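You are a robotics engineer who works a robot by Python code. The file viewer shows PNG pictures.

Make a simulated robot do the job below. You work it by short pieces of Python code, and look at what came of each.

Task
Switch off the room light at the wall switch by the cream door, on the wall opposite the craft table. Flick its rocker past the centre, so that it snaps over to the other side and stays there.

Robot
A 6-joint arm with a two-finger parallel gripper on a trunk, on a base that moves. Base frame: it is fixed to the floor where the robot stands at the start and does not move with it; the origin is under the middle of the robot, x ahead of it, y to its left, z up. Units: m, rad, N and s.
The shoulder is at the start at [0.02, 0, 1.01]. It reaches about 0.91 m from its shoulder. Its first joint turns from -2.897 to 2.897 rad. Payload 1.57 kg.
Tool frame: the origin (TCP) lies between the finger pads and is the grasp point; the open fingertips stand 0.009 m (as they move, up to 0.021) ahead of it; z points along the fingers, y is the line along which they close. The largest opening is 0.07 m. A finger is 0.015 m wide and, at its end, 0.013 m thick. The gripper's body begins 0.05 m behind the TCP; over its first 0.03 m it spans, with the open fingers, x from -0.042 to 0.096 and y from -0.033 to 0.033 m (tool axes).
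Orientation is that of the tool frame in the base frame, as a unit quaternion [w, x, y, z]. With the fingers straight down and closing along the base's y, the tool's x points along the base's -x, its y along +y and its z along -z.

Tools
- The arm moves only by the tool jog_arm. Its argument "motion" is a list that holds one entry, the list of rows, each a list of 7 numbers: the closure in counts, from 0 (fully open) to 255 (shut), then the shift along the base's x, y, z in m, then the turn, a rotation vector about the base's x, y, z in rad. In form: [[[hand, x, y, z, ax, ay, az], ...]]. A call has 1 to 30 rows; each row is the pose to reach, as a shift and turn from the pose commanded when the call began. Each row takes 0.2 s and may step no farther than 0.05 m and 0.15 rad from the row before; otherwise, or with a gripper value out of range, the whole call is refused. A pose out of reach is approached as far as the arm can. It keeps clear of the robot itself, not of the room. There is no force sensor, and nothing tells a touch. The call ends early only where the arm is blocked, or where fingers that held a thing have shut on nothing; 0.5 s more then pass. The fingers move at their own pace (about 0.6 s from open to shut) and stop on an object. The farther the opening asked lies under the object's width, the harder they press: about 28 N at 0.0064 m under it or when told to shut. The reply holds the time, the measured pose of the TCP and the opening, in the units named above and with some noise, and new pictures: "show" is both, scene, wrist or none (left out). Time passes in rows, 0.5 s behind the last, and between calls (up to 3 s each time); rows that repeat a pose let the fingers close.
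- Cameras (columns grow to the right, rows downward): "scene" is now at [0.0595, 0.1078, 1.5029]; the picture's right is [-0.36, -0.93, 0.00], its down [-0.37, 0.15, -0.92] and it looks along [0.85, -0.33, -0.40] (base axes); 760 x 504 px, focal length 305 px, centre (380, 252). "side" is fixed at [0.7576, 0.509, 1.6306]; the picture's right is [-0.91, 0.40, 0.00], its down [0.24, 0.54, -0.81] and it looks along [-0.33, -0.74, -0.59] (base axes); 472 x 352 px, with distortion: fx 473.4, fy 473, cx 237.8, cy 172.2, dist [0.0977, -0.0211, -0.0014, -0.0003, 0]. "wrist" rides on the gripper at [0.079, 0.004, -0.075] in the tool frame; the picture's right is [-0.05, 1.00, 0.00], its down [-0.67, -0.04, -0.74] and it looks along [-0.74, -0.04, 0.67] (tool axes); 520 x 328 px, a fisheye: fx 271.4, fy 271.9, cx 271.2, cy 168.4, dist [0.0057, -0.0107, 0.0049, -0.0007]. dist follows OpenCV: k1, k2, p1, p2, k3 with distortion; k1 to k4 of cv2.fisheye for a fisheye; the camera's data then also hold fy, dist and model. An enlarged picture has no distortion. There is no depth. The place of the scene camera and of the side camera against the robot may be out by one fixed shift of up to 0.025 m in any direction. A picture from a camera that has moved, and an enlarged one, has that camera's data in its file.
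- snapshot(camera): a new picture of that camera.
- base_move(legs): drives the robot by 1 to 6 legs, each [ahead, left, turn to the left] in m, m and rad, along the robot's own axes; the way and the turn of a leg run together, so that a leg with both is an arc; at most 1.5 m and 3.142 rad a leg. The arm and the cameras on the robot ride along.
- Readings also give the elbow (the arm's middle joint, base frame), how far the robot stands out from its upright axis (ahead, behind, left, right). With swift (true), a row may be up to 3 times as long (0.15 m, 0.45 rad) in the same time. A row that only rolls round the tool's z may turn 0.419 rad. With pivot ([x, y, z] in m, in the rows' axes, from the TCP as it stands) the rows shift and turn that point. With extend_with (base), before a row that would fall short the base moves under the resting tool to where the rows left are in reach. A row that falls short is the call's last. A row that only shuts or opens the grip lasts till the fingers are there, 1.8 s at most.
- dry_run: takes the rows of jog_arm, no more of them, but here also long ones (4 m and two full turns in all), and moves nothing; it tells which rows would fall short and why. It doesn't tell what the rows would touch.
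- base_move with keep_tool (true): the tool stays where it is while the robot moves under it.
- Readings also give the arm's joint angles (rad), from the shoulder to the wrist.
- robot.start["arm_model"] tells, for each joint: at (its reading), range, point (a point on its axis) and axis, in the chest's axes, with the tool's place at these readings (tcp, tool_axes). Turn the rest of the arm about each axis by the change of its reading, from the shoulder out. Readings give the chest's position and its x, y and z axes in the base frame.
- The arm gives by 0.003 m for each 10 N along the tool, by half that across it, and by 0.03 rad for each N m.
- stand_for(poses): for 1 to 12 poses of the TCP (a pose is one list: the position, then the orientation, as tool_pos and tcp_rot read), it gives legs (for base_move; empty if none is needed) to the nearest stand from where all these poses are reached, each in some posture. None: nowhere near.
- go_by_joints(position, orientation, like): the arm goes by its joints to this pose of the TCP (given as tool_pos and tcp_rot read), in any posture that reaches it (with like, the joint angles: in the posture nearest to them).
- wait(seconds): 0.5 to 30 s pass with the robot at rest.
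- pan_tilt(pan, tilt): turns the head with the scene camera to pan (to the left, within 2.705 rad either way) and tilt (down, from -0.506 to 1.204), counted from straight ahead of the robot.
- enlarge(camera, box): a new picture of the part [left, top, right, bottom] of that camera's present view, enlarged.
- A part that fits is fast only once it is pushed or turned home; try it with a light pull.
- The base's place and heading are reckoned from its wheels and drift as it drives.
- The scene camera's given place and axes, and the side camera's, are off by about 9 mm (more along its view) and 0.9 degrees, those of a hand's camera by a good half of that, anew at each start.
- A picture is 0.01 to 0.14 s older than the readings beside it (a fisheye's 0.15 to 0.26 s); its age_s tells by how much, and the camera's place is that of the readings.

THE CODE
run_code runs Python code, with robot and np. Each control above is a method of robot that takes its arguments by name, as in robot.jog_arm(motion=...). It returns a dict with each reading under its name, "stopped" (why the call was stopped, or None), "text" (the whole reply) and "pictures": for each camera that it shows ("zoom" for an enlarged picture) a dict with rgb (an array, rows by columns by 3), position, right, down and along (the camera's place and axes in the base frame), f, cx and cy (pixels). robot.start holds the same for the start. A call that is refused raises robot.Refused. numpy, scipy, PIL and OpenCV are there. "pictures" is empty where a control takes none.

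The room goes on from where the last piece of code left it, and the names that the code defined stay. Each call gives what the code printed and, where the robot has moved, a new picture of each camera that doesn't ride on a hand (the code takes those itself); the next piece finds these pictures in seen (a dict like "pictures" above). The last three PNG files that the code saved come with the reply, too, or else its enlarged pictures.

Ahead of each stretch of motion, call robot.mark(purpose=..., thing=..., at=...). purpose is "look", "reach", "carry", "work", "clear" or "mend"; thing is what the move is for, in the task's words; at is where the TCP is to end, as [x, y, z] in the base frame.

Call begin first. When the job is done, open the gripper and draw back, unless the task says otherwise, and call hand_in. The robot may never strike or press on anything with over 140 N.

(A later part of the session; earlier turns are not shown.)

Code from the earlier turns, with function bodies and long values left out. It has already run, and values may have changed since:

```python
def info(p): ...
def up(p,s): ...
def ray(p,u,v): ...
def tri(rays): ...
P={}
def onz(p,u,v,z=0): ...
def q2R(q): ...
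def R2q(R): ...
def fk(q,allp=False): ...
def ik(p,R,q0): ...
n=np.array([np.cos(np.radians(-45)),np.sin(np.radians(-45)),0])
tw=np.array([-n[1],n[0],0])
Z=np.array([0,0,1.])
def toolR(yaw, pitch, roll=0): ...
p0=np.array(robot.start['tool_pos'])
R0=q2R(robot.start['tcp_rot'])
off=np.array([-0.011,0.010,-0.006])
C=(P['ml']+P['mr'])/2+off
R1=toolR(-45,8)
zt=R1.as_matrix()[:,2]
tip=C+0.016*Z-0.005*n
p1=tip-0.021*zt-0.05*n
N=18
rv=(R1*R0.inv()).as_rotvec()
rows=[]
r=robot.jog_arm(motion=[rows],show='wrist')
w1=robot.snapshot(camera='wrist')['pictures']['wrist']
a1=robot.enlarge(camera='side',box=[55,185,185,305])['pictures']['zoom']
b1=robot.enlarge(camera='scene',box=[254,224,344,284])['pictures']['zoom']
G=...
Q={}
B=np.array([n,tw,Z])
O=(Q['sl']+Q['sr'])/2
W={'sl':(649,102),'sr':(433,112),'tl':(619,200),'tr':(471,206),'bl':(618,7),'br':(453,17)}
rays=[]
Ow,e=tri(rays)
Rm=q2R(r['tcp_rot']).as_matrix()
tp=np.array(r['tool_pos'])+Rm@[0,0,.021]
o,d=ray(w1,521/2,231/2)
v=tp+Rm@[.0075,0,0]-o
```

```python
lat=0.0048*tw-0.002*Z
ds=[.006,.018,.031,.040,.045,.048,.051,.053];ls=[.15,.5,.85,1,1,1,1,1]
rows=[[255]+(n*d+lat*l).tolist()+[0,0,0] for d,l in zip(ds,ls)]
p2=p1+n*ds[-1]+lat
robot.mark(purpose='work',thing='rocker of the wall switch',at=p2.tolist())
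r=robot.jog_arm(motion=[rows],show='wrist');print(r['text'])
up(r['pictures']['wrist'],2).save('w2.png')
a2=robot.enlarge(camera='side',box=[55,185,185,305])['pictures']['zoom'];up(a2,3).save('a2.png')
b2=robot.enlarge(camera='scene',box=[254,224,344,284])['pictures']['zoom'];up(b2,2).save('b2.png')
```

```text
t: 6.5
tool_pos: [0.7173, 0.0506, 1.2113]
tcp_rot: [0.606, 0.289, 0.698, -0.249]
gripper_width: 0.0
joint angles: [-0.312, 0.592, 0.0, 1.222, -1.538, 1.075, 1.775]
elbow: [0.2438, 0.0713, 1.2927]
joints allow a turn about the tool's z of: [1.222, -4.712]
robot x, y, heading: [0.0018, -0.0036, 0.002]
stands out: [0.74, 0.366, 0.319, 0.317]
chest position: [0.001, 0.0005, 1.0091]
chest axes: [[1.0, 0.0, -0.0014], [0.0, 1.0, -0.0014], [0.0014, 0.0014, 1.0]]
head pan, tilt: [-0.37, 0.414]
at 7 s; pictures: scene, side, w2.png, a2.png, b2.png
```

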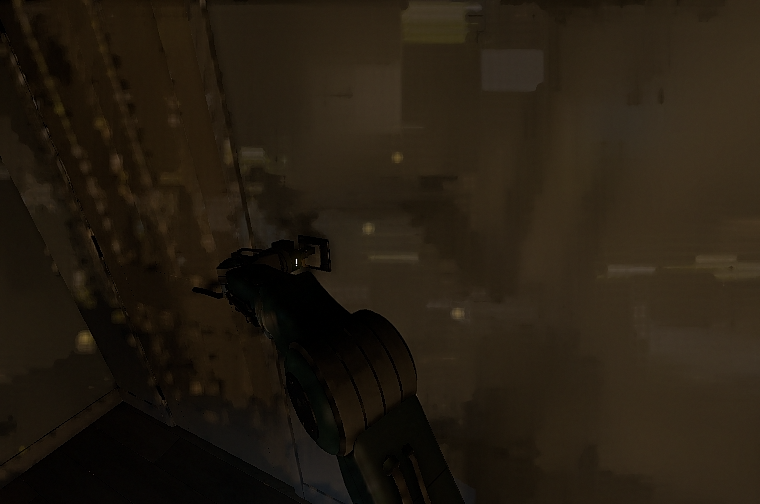

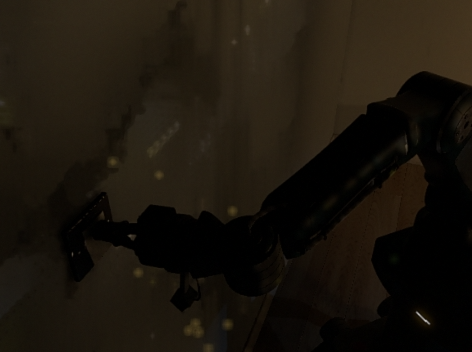

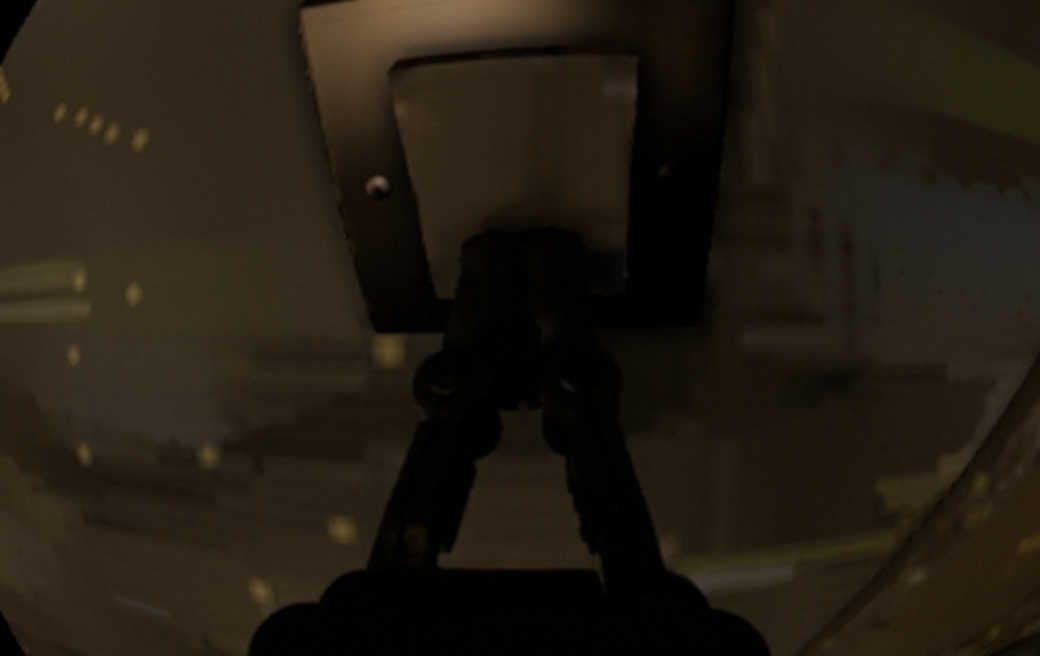

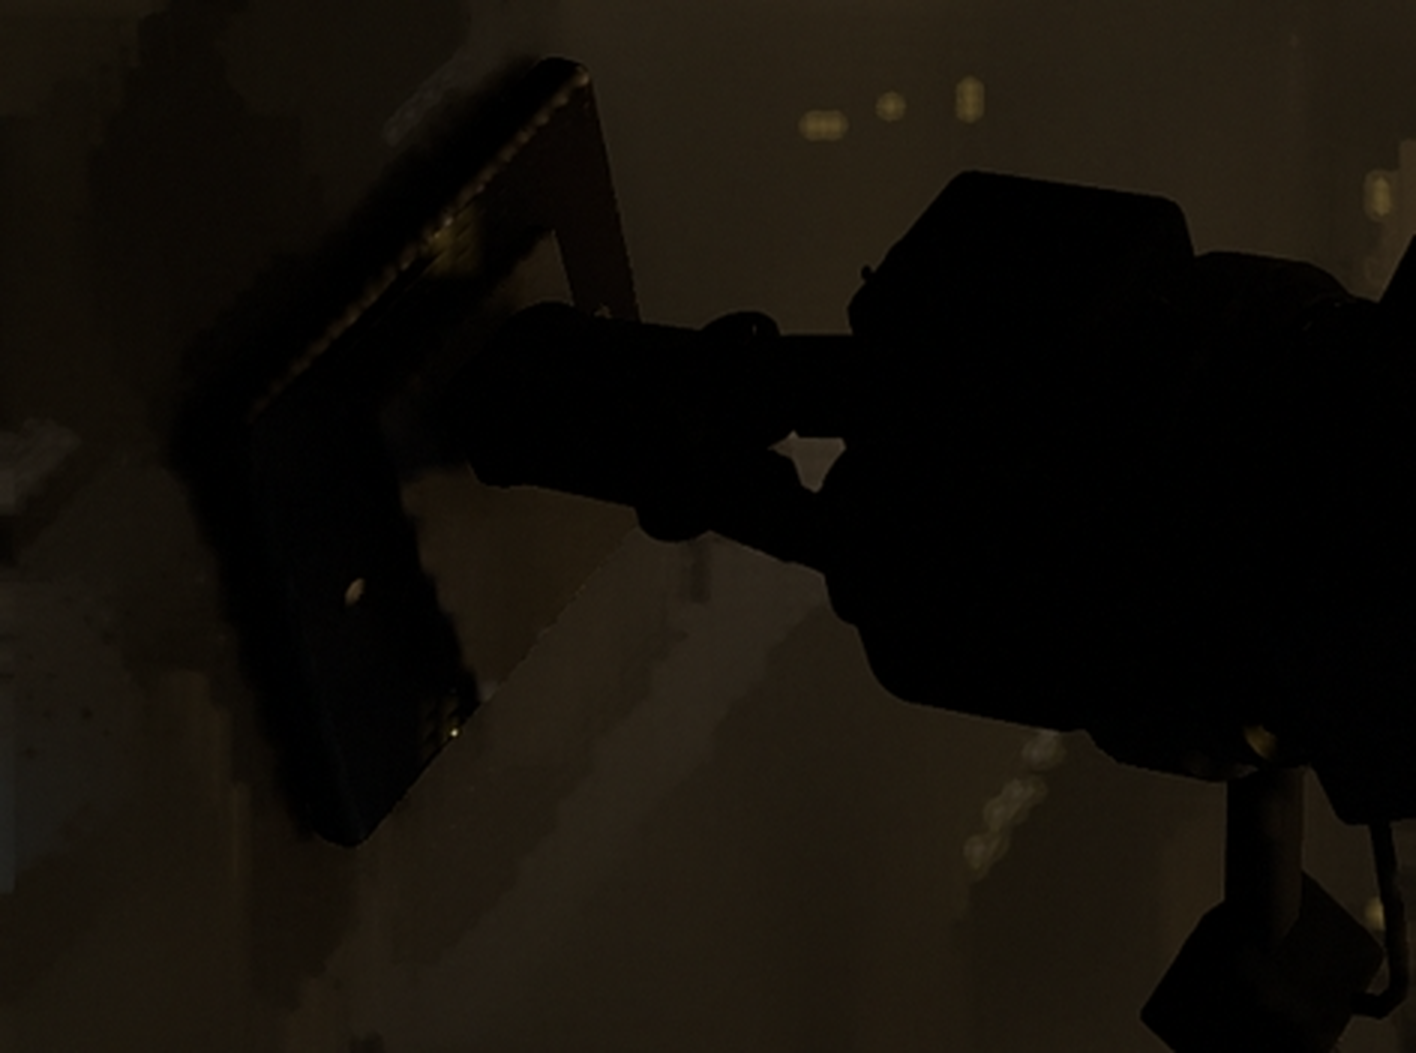

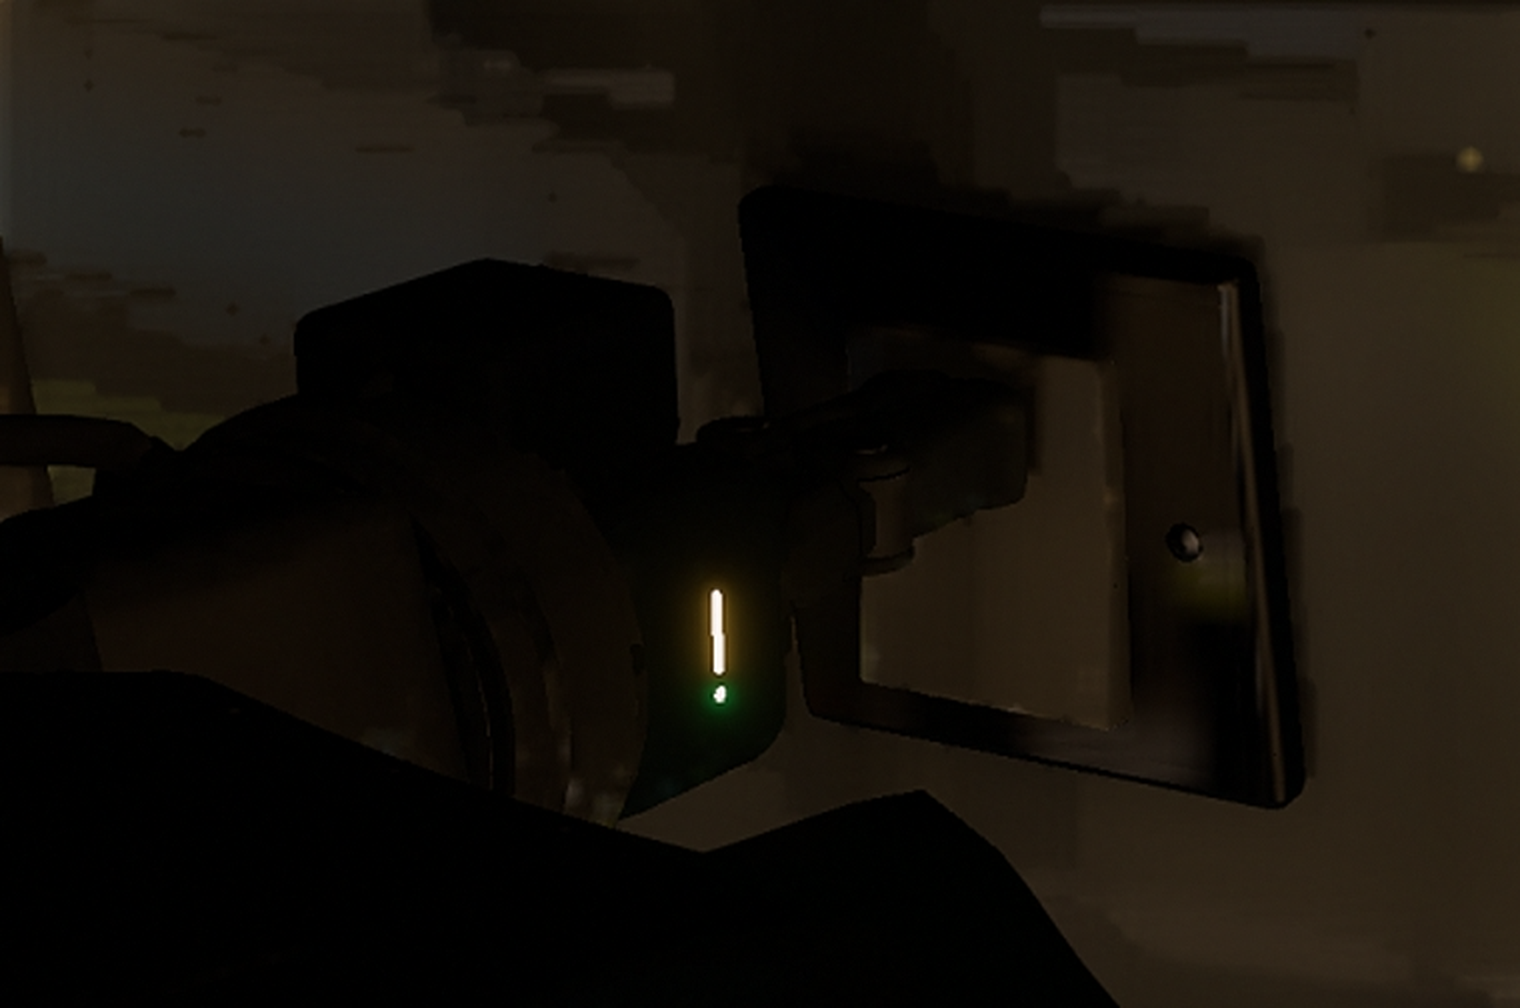

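```python
ds=[.008,.026,.052,.080,.104,.120];gs=[255,255,170,85,0,0]
rows=[[g]+(-n*d).tolist()+[0,0,0] for d,g in zip(ds,gs)]
robot.mark(purpose='clear',thing='rocker of the wall switch',at=(p2-n*ds[-1]).tolist())
r=robot.jog_arm(motion=[rows]);print(r['text'])
def br(p,s):
    a=(np.clip(p['rgb']/90.,0,1)**.6*255).astype(np.uint8);return up({'rgb':a},s)
a3=robot.enlarge(camera='side',box=[55,185,185,305])['pictures']['zoom'];br(a3,3).save('a3.png')
b3=robot.enlarge(camera='scene',box=[254,224,344,284])['pictures']['zoom'];br(b3,2).save('b3.png')
```

```text
t: 8.1
tool_pos: [0.6328, 0.1342, 1.2107]
tcp_rot: [0.606, 0.287, 0.698, -0.251]
gripper_width: 0.0695
joint angles: [-0.508, 0.459, 0.0, 1.438, -1.525, 1.262, 1.871]
elbow: [0.1896, 0.0969, 1.3162]
joints allow a turn about the tool's z of: [1.047, -4.887]
robot x, y, heading: [0.0018, -0.0036, 0.002]
stands out: [0.673, 0.366, 0.327, 0.317]
chest position: [0.0009, 0.0008, 1.0091]
chest axes: [[1.0, -0.0001, -0.0013], [0.0001, 1.0, -0.0016], [0.0013, 0.0016, 1.0]]
head pan, tilt: [-0.37, 0.414]
at 8 s; pictures: scene, side, a3.png, b3.png
```

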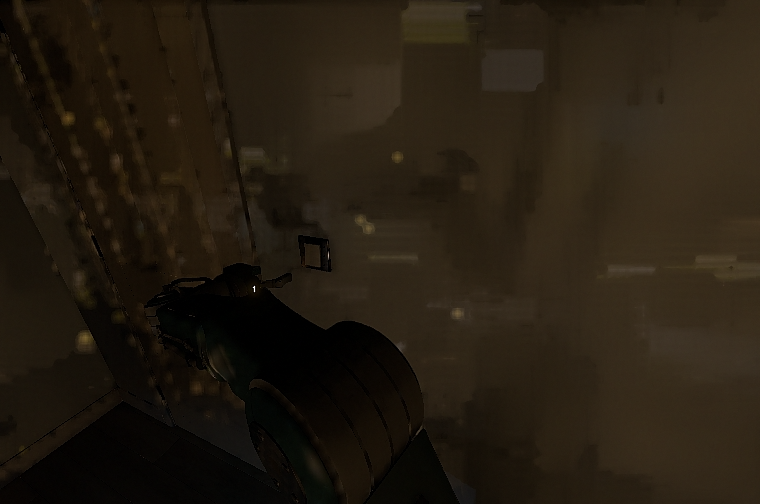

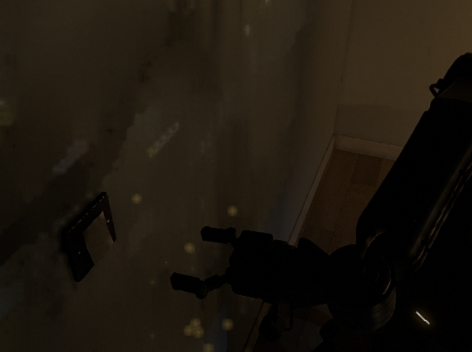

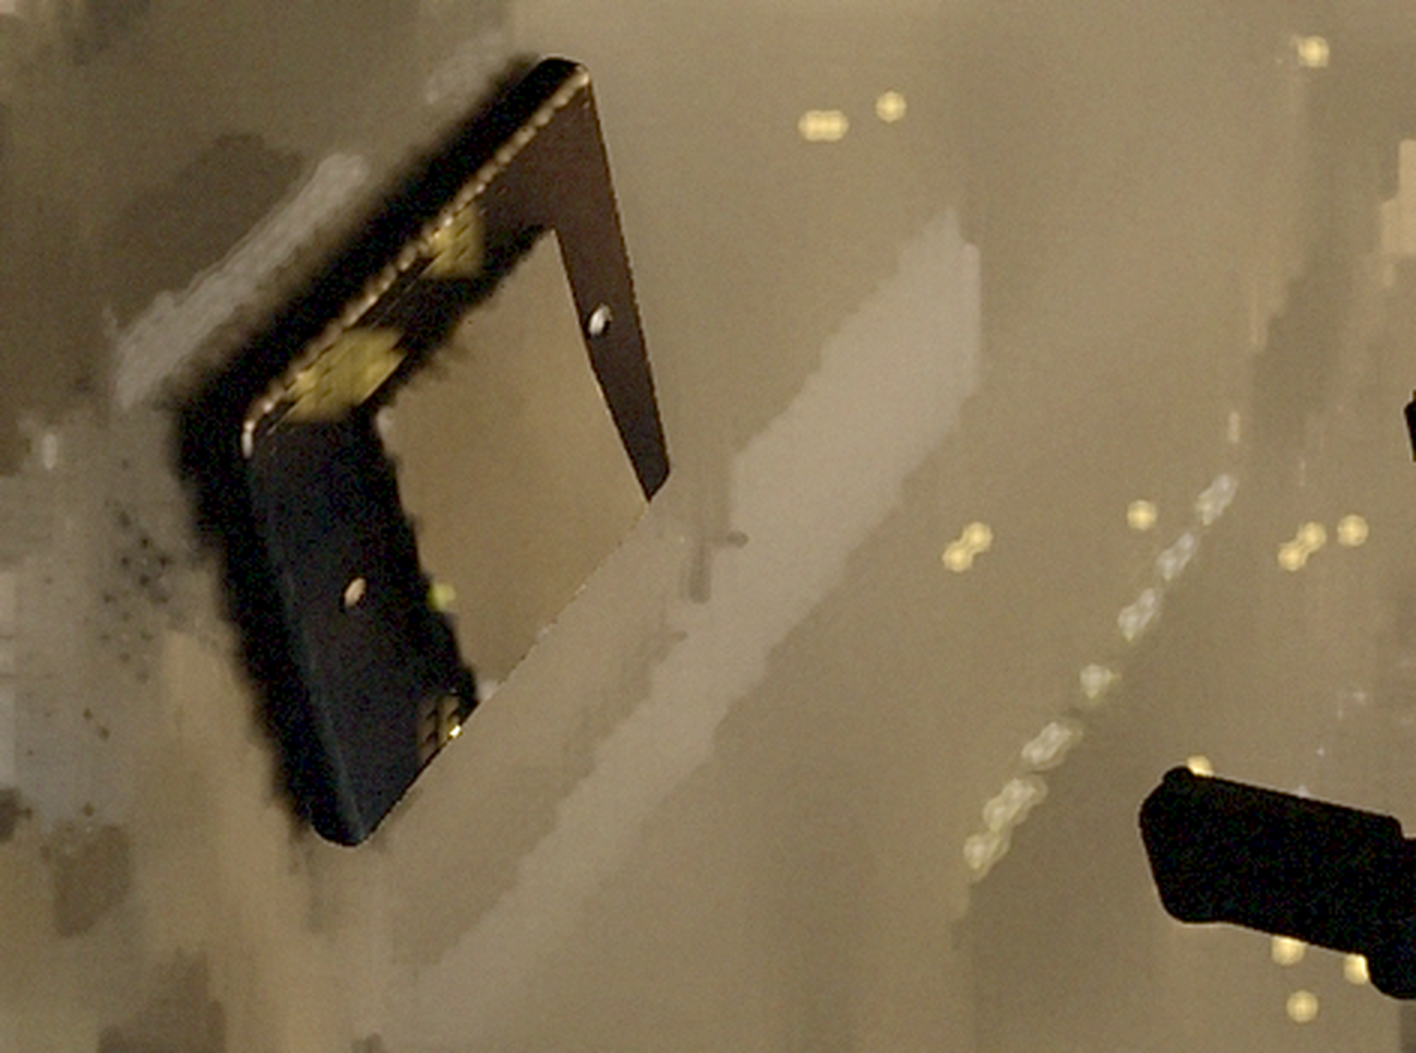

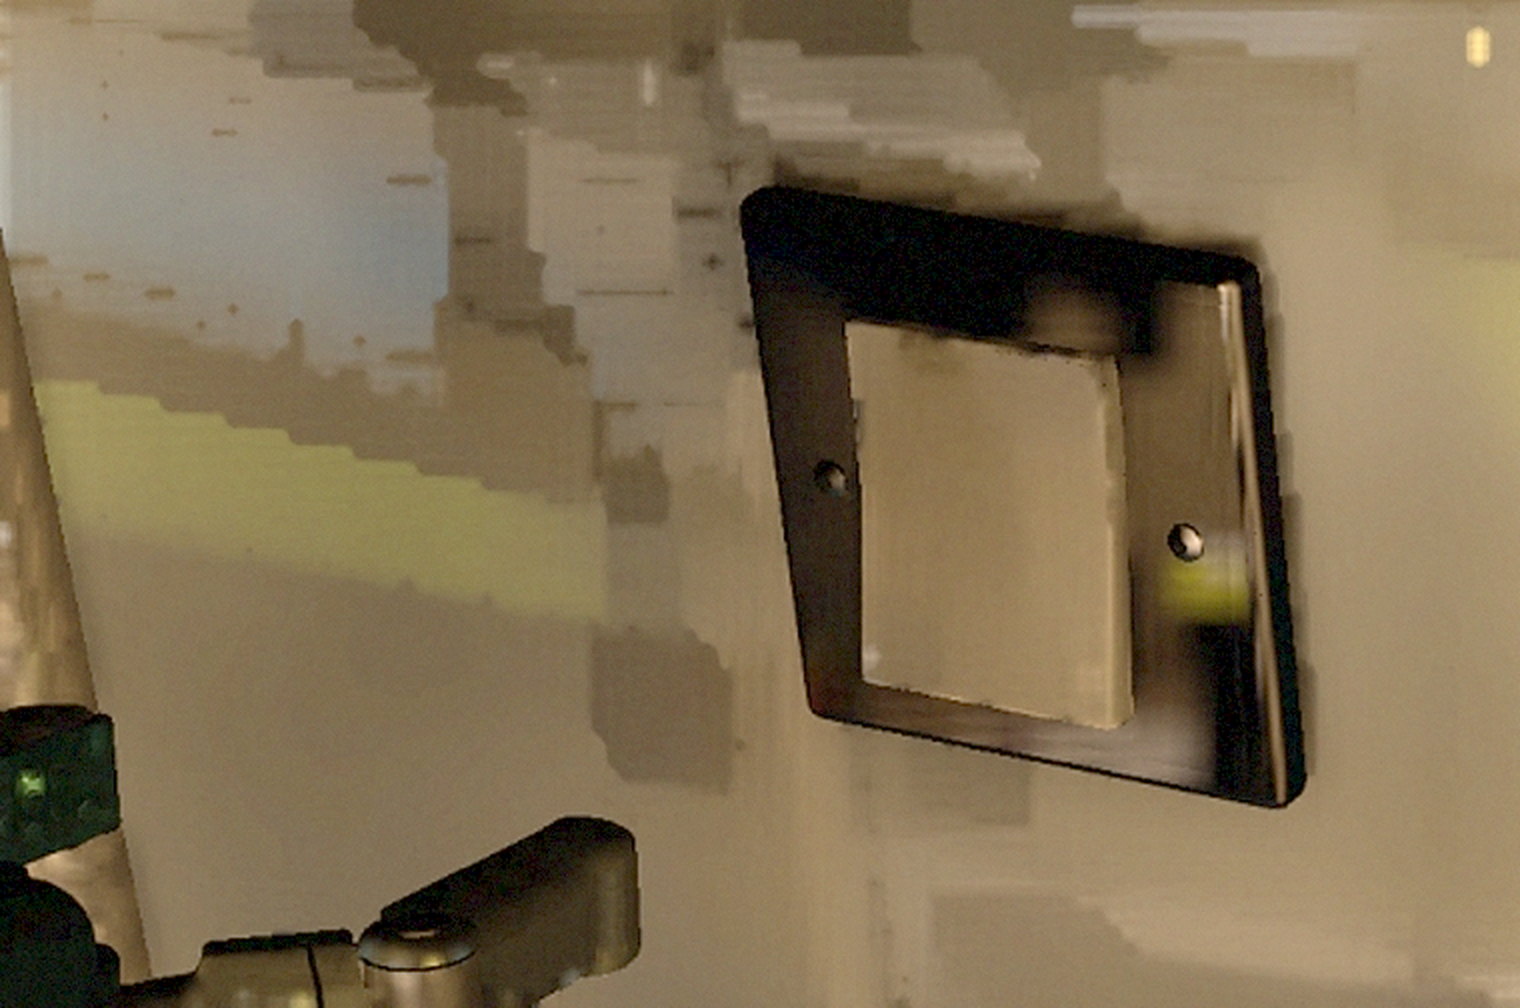

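Request:
hand_in()

```text
Handed in.
```

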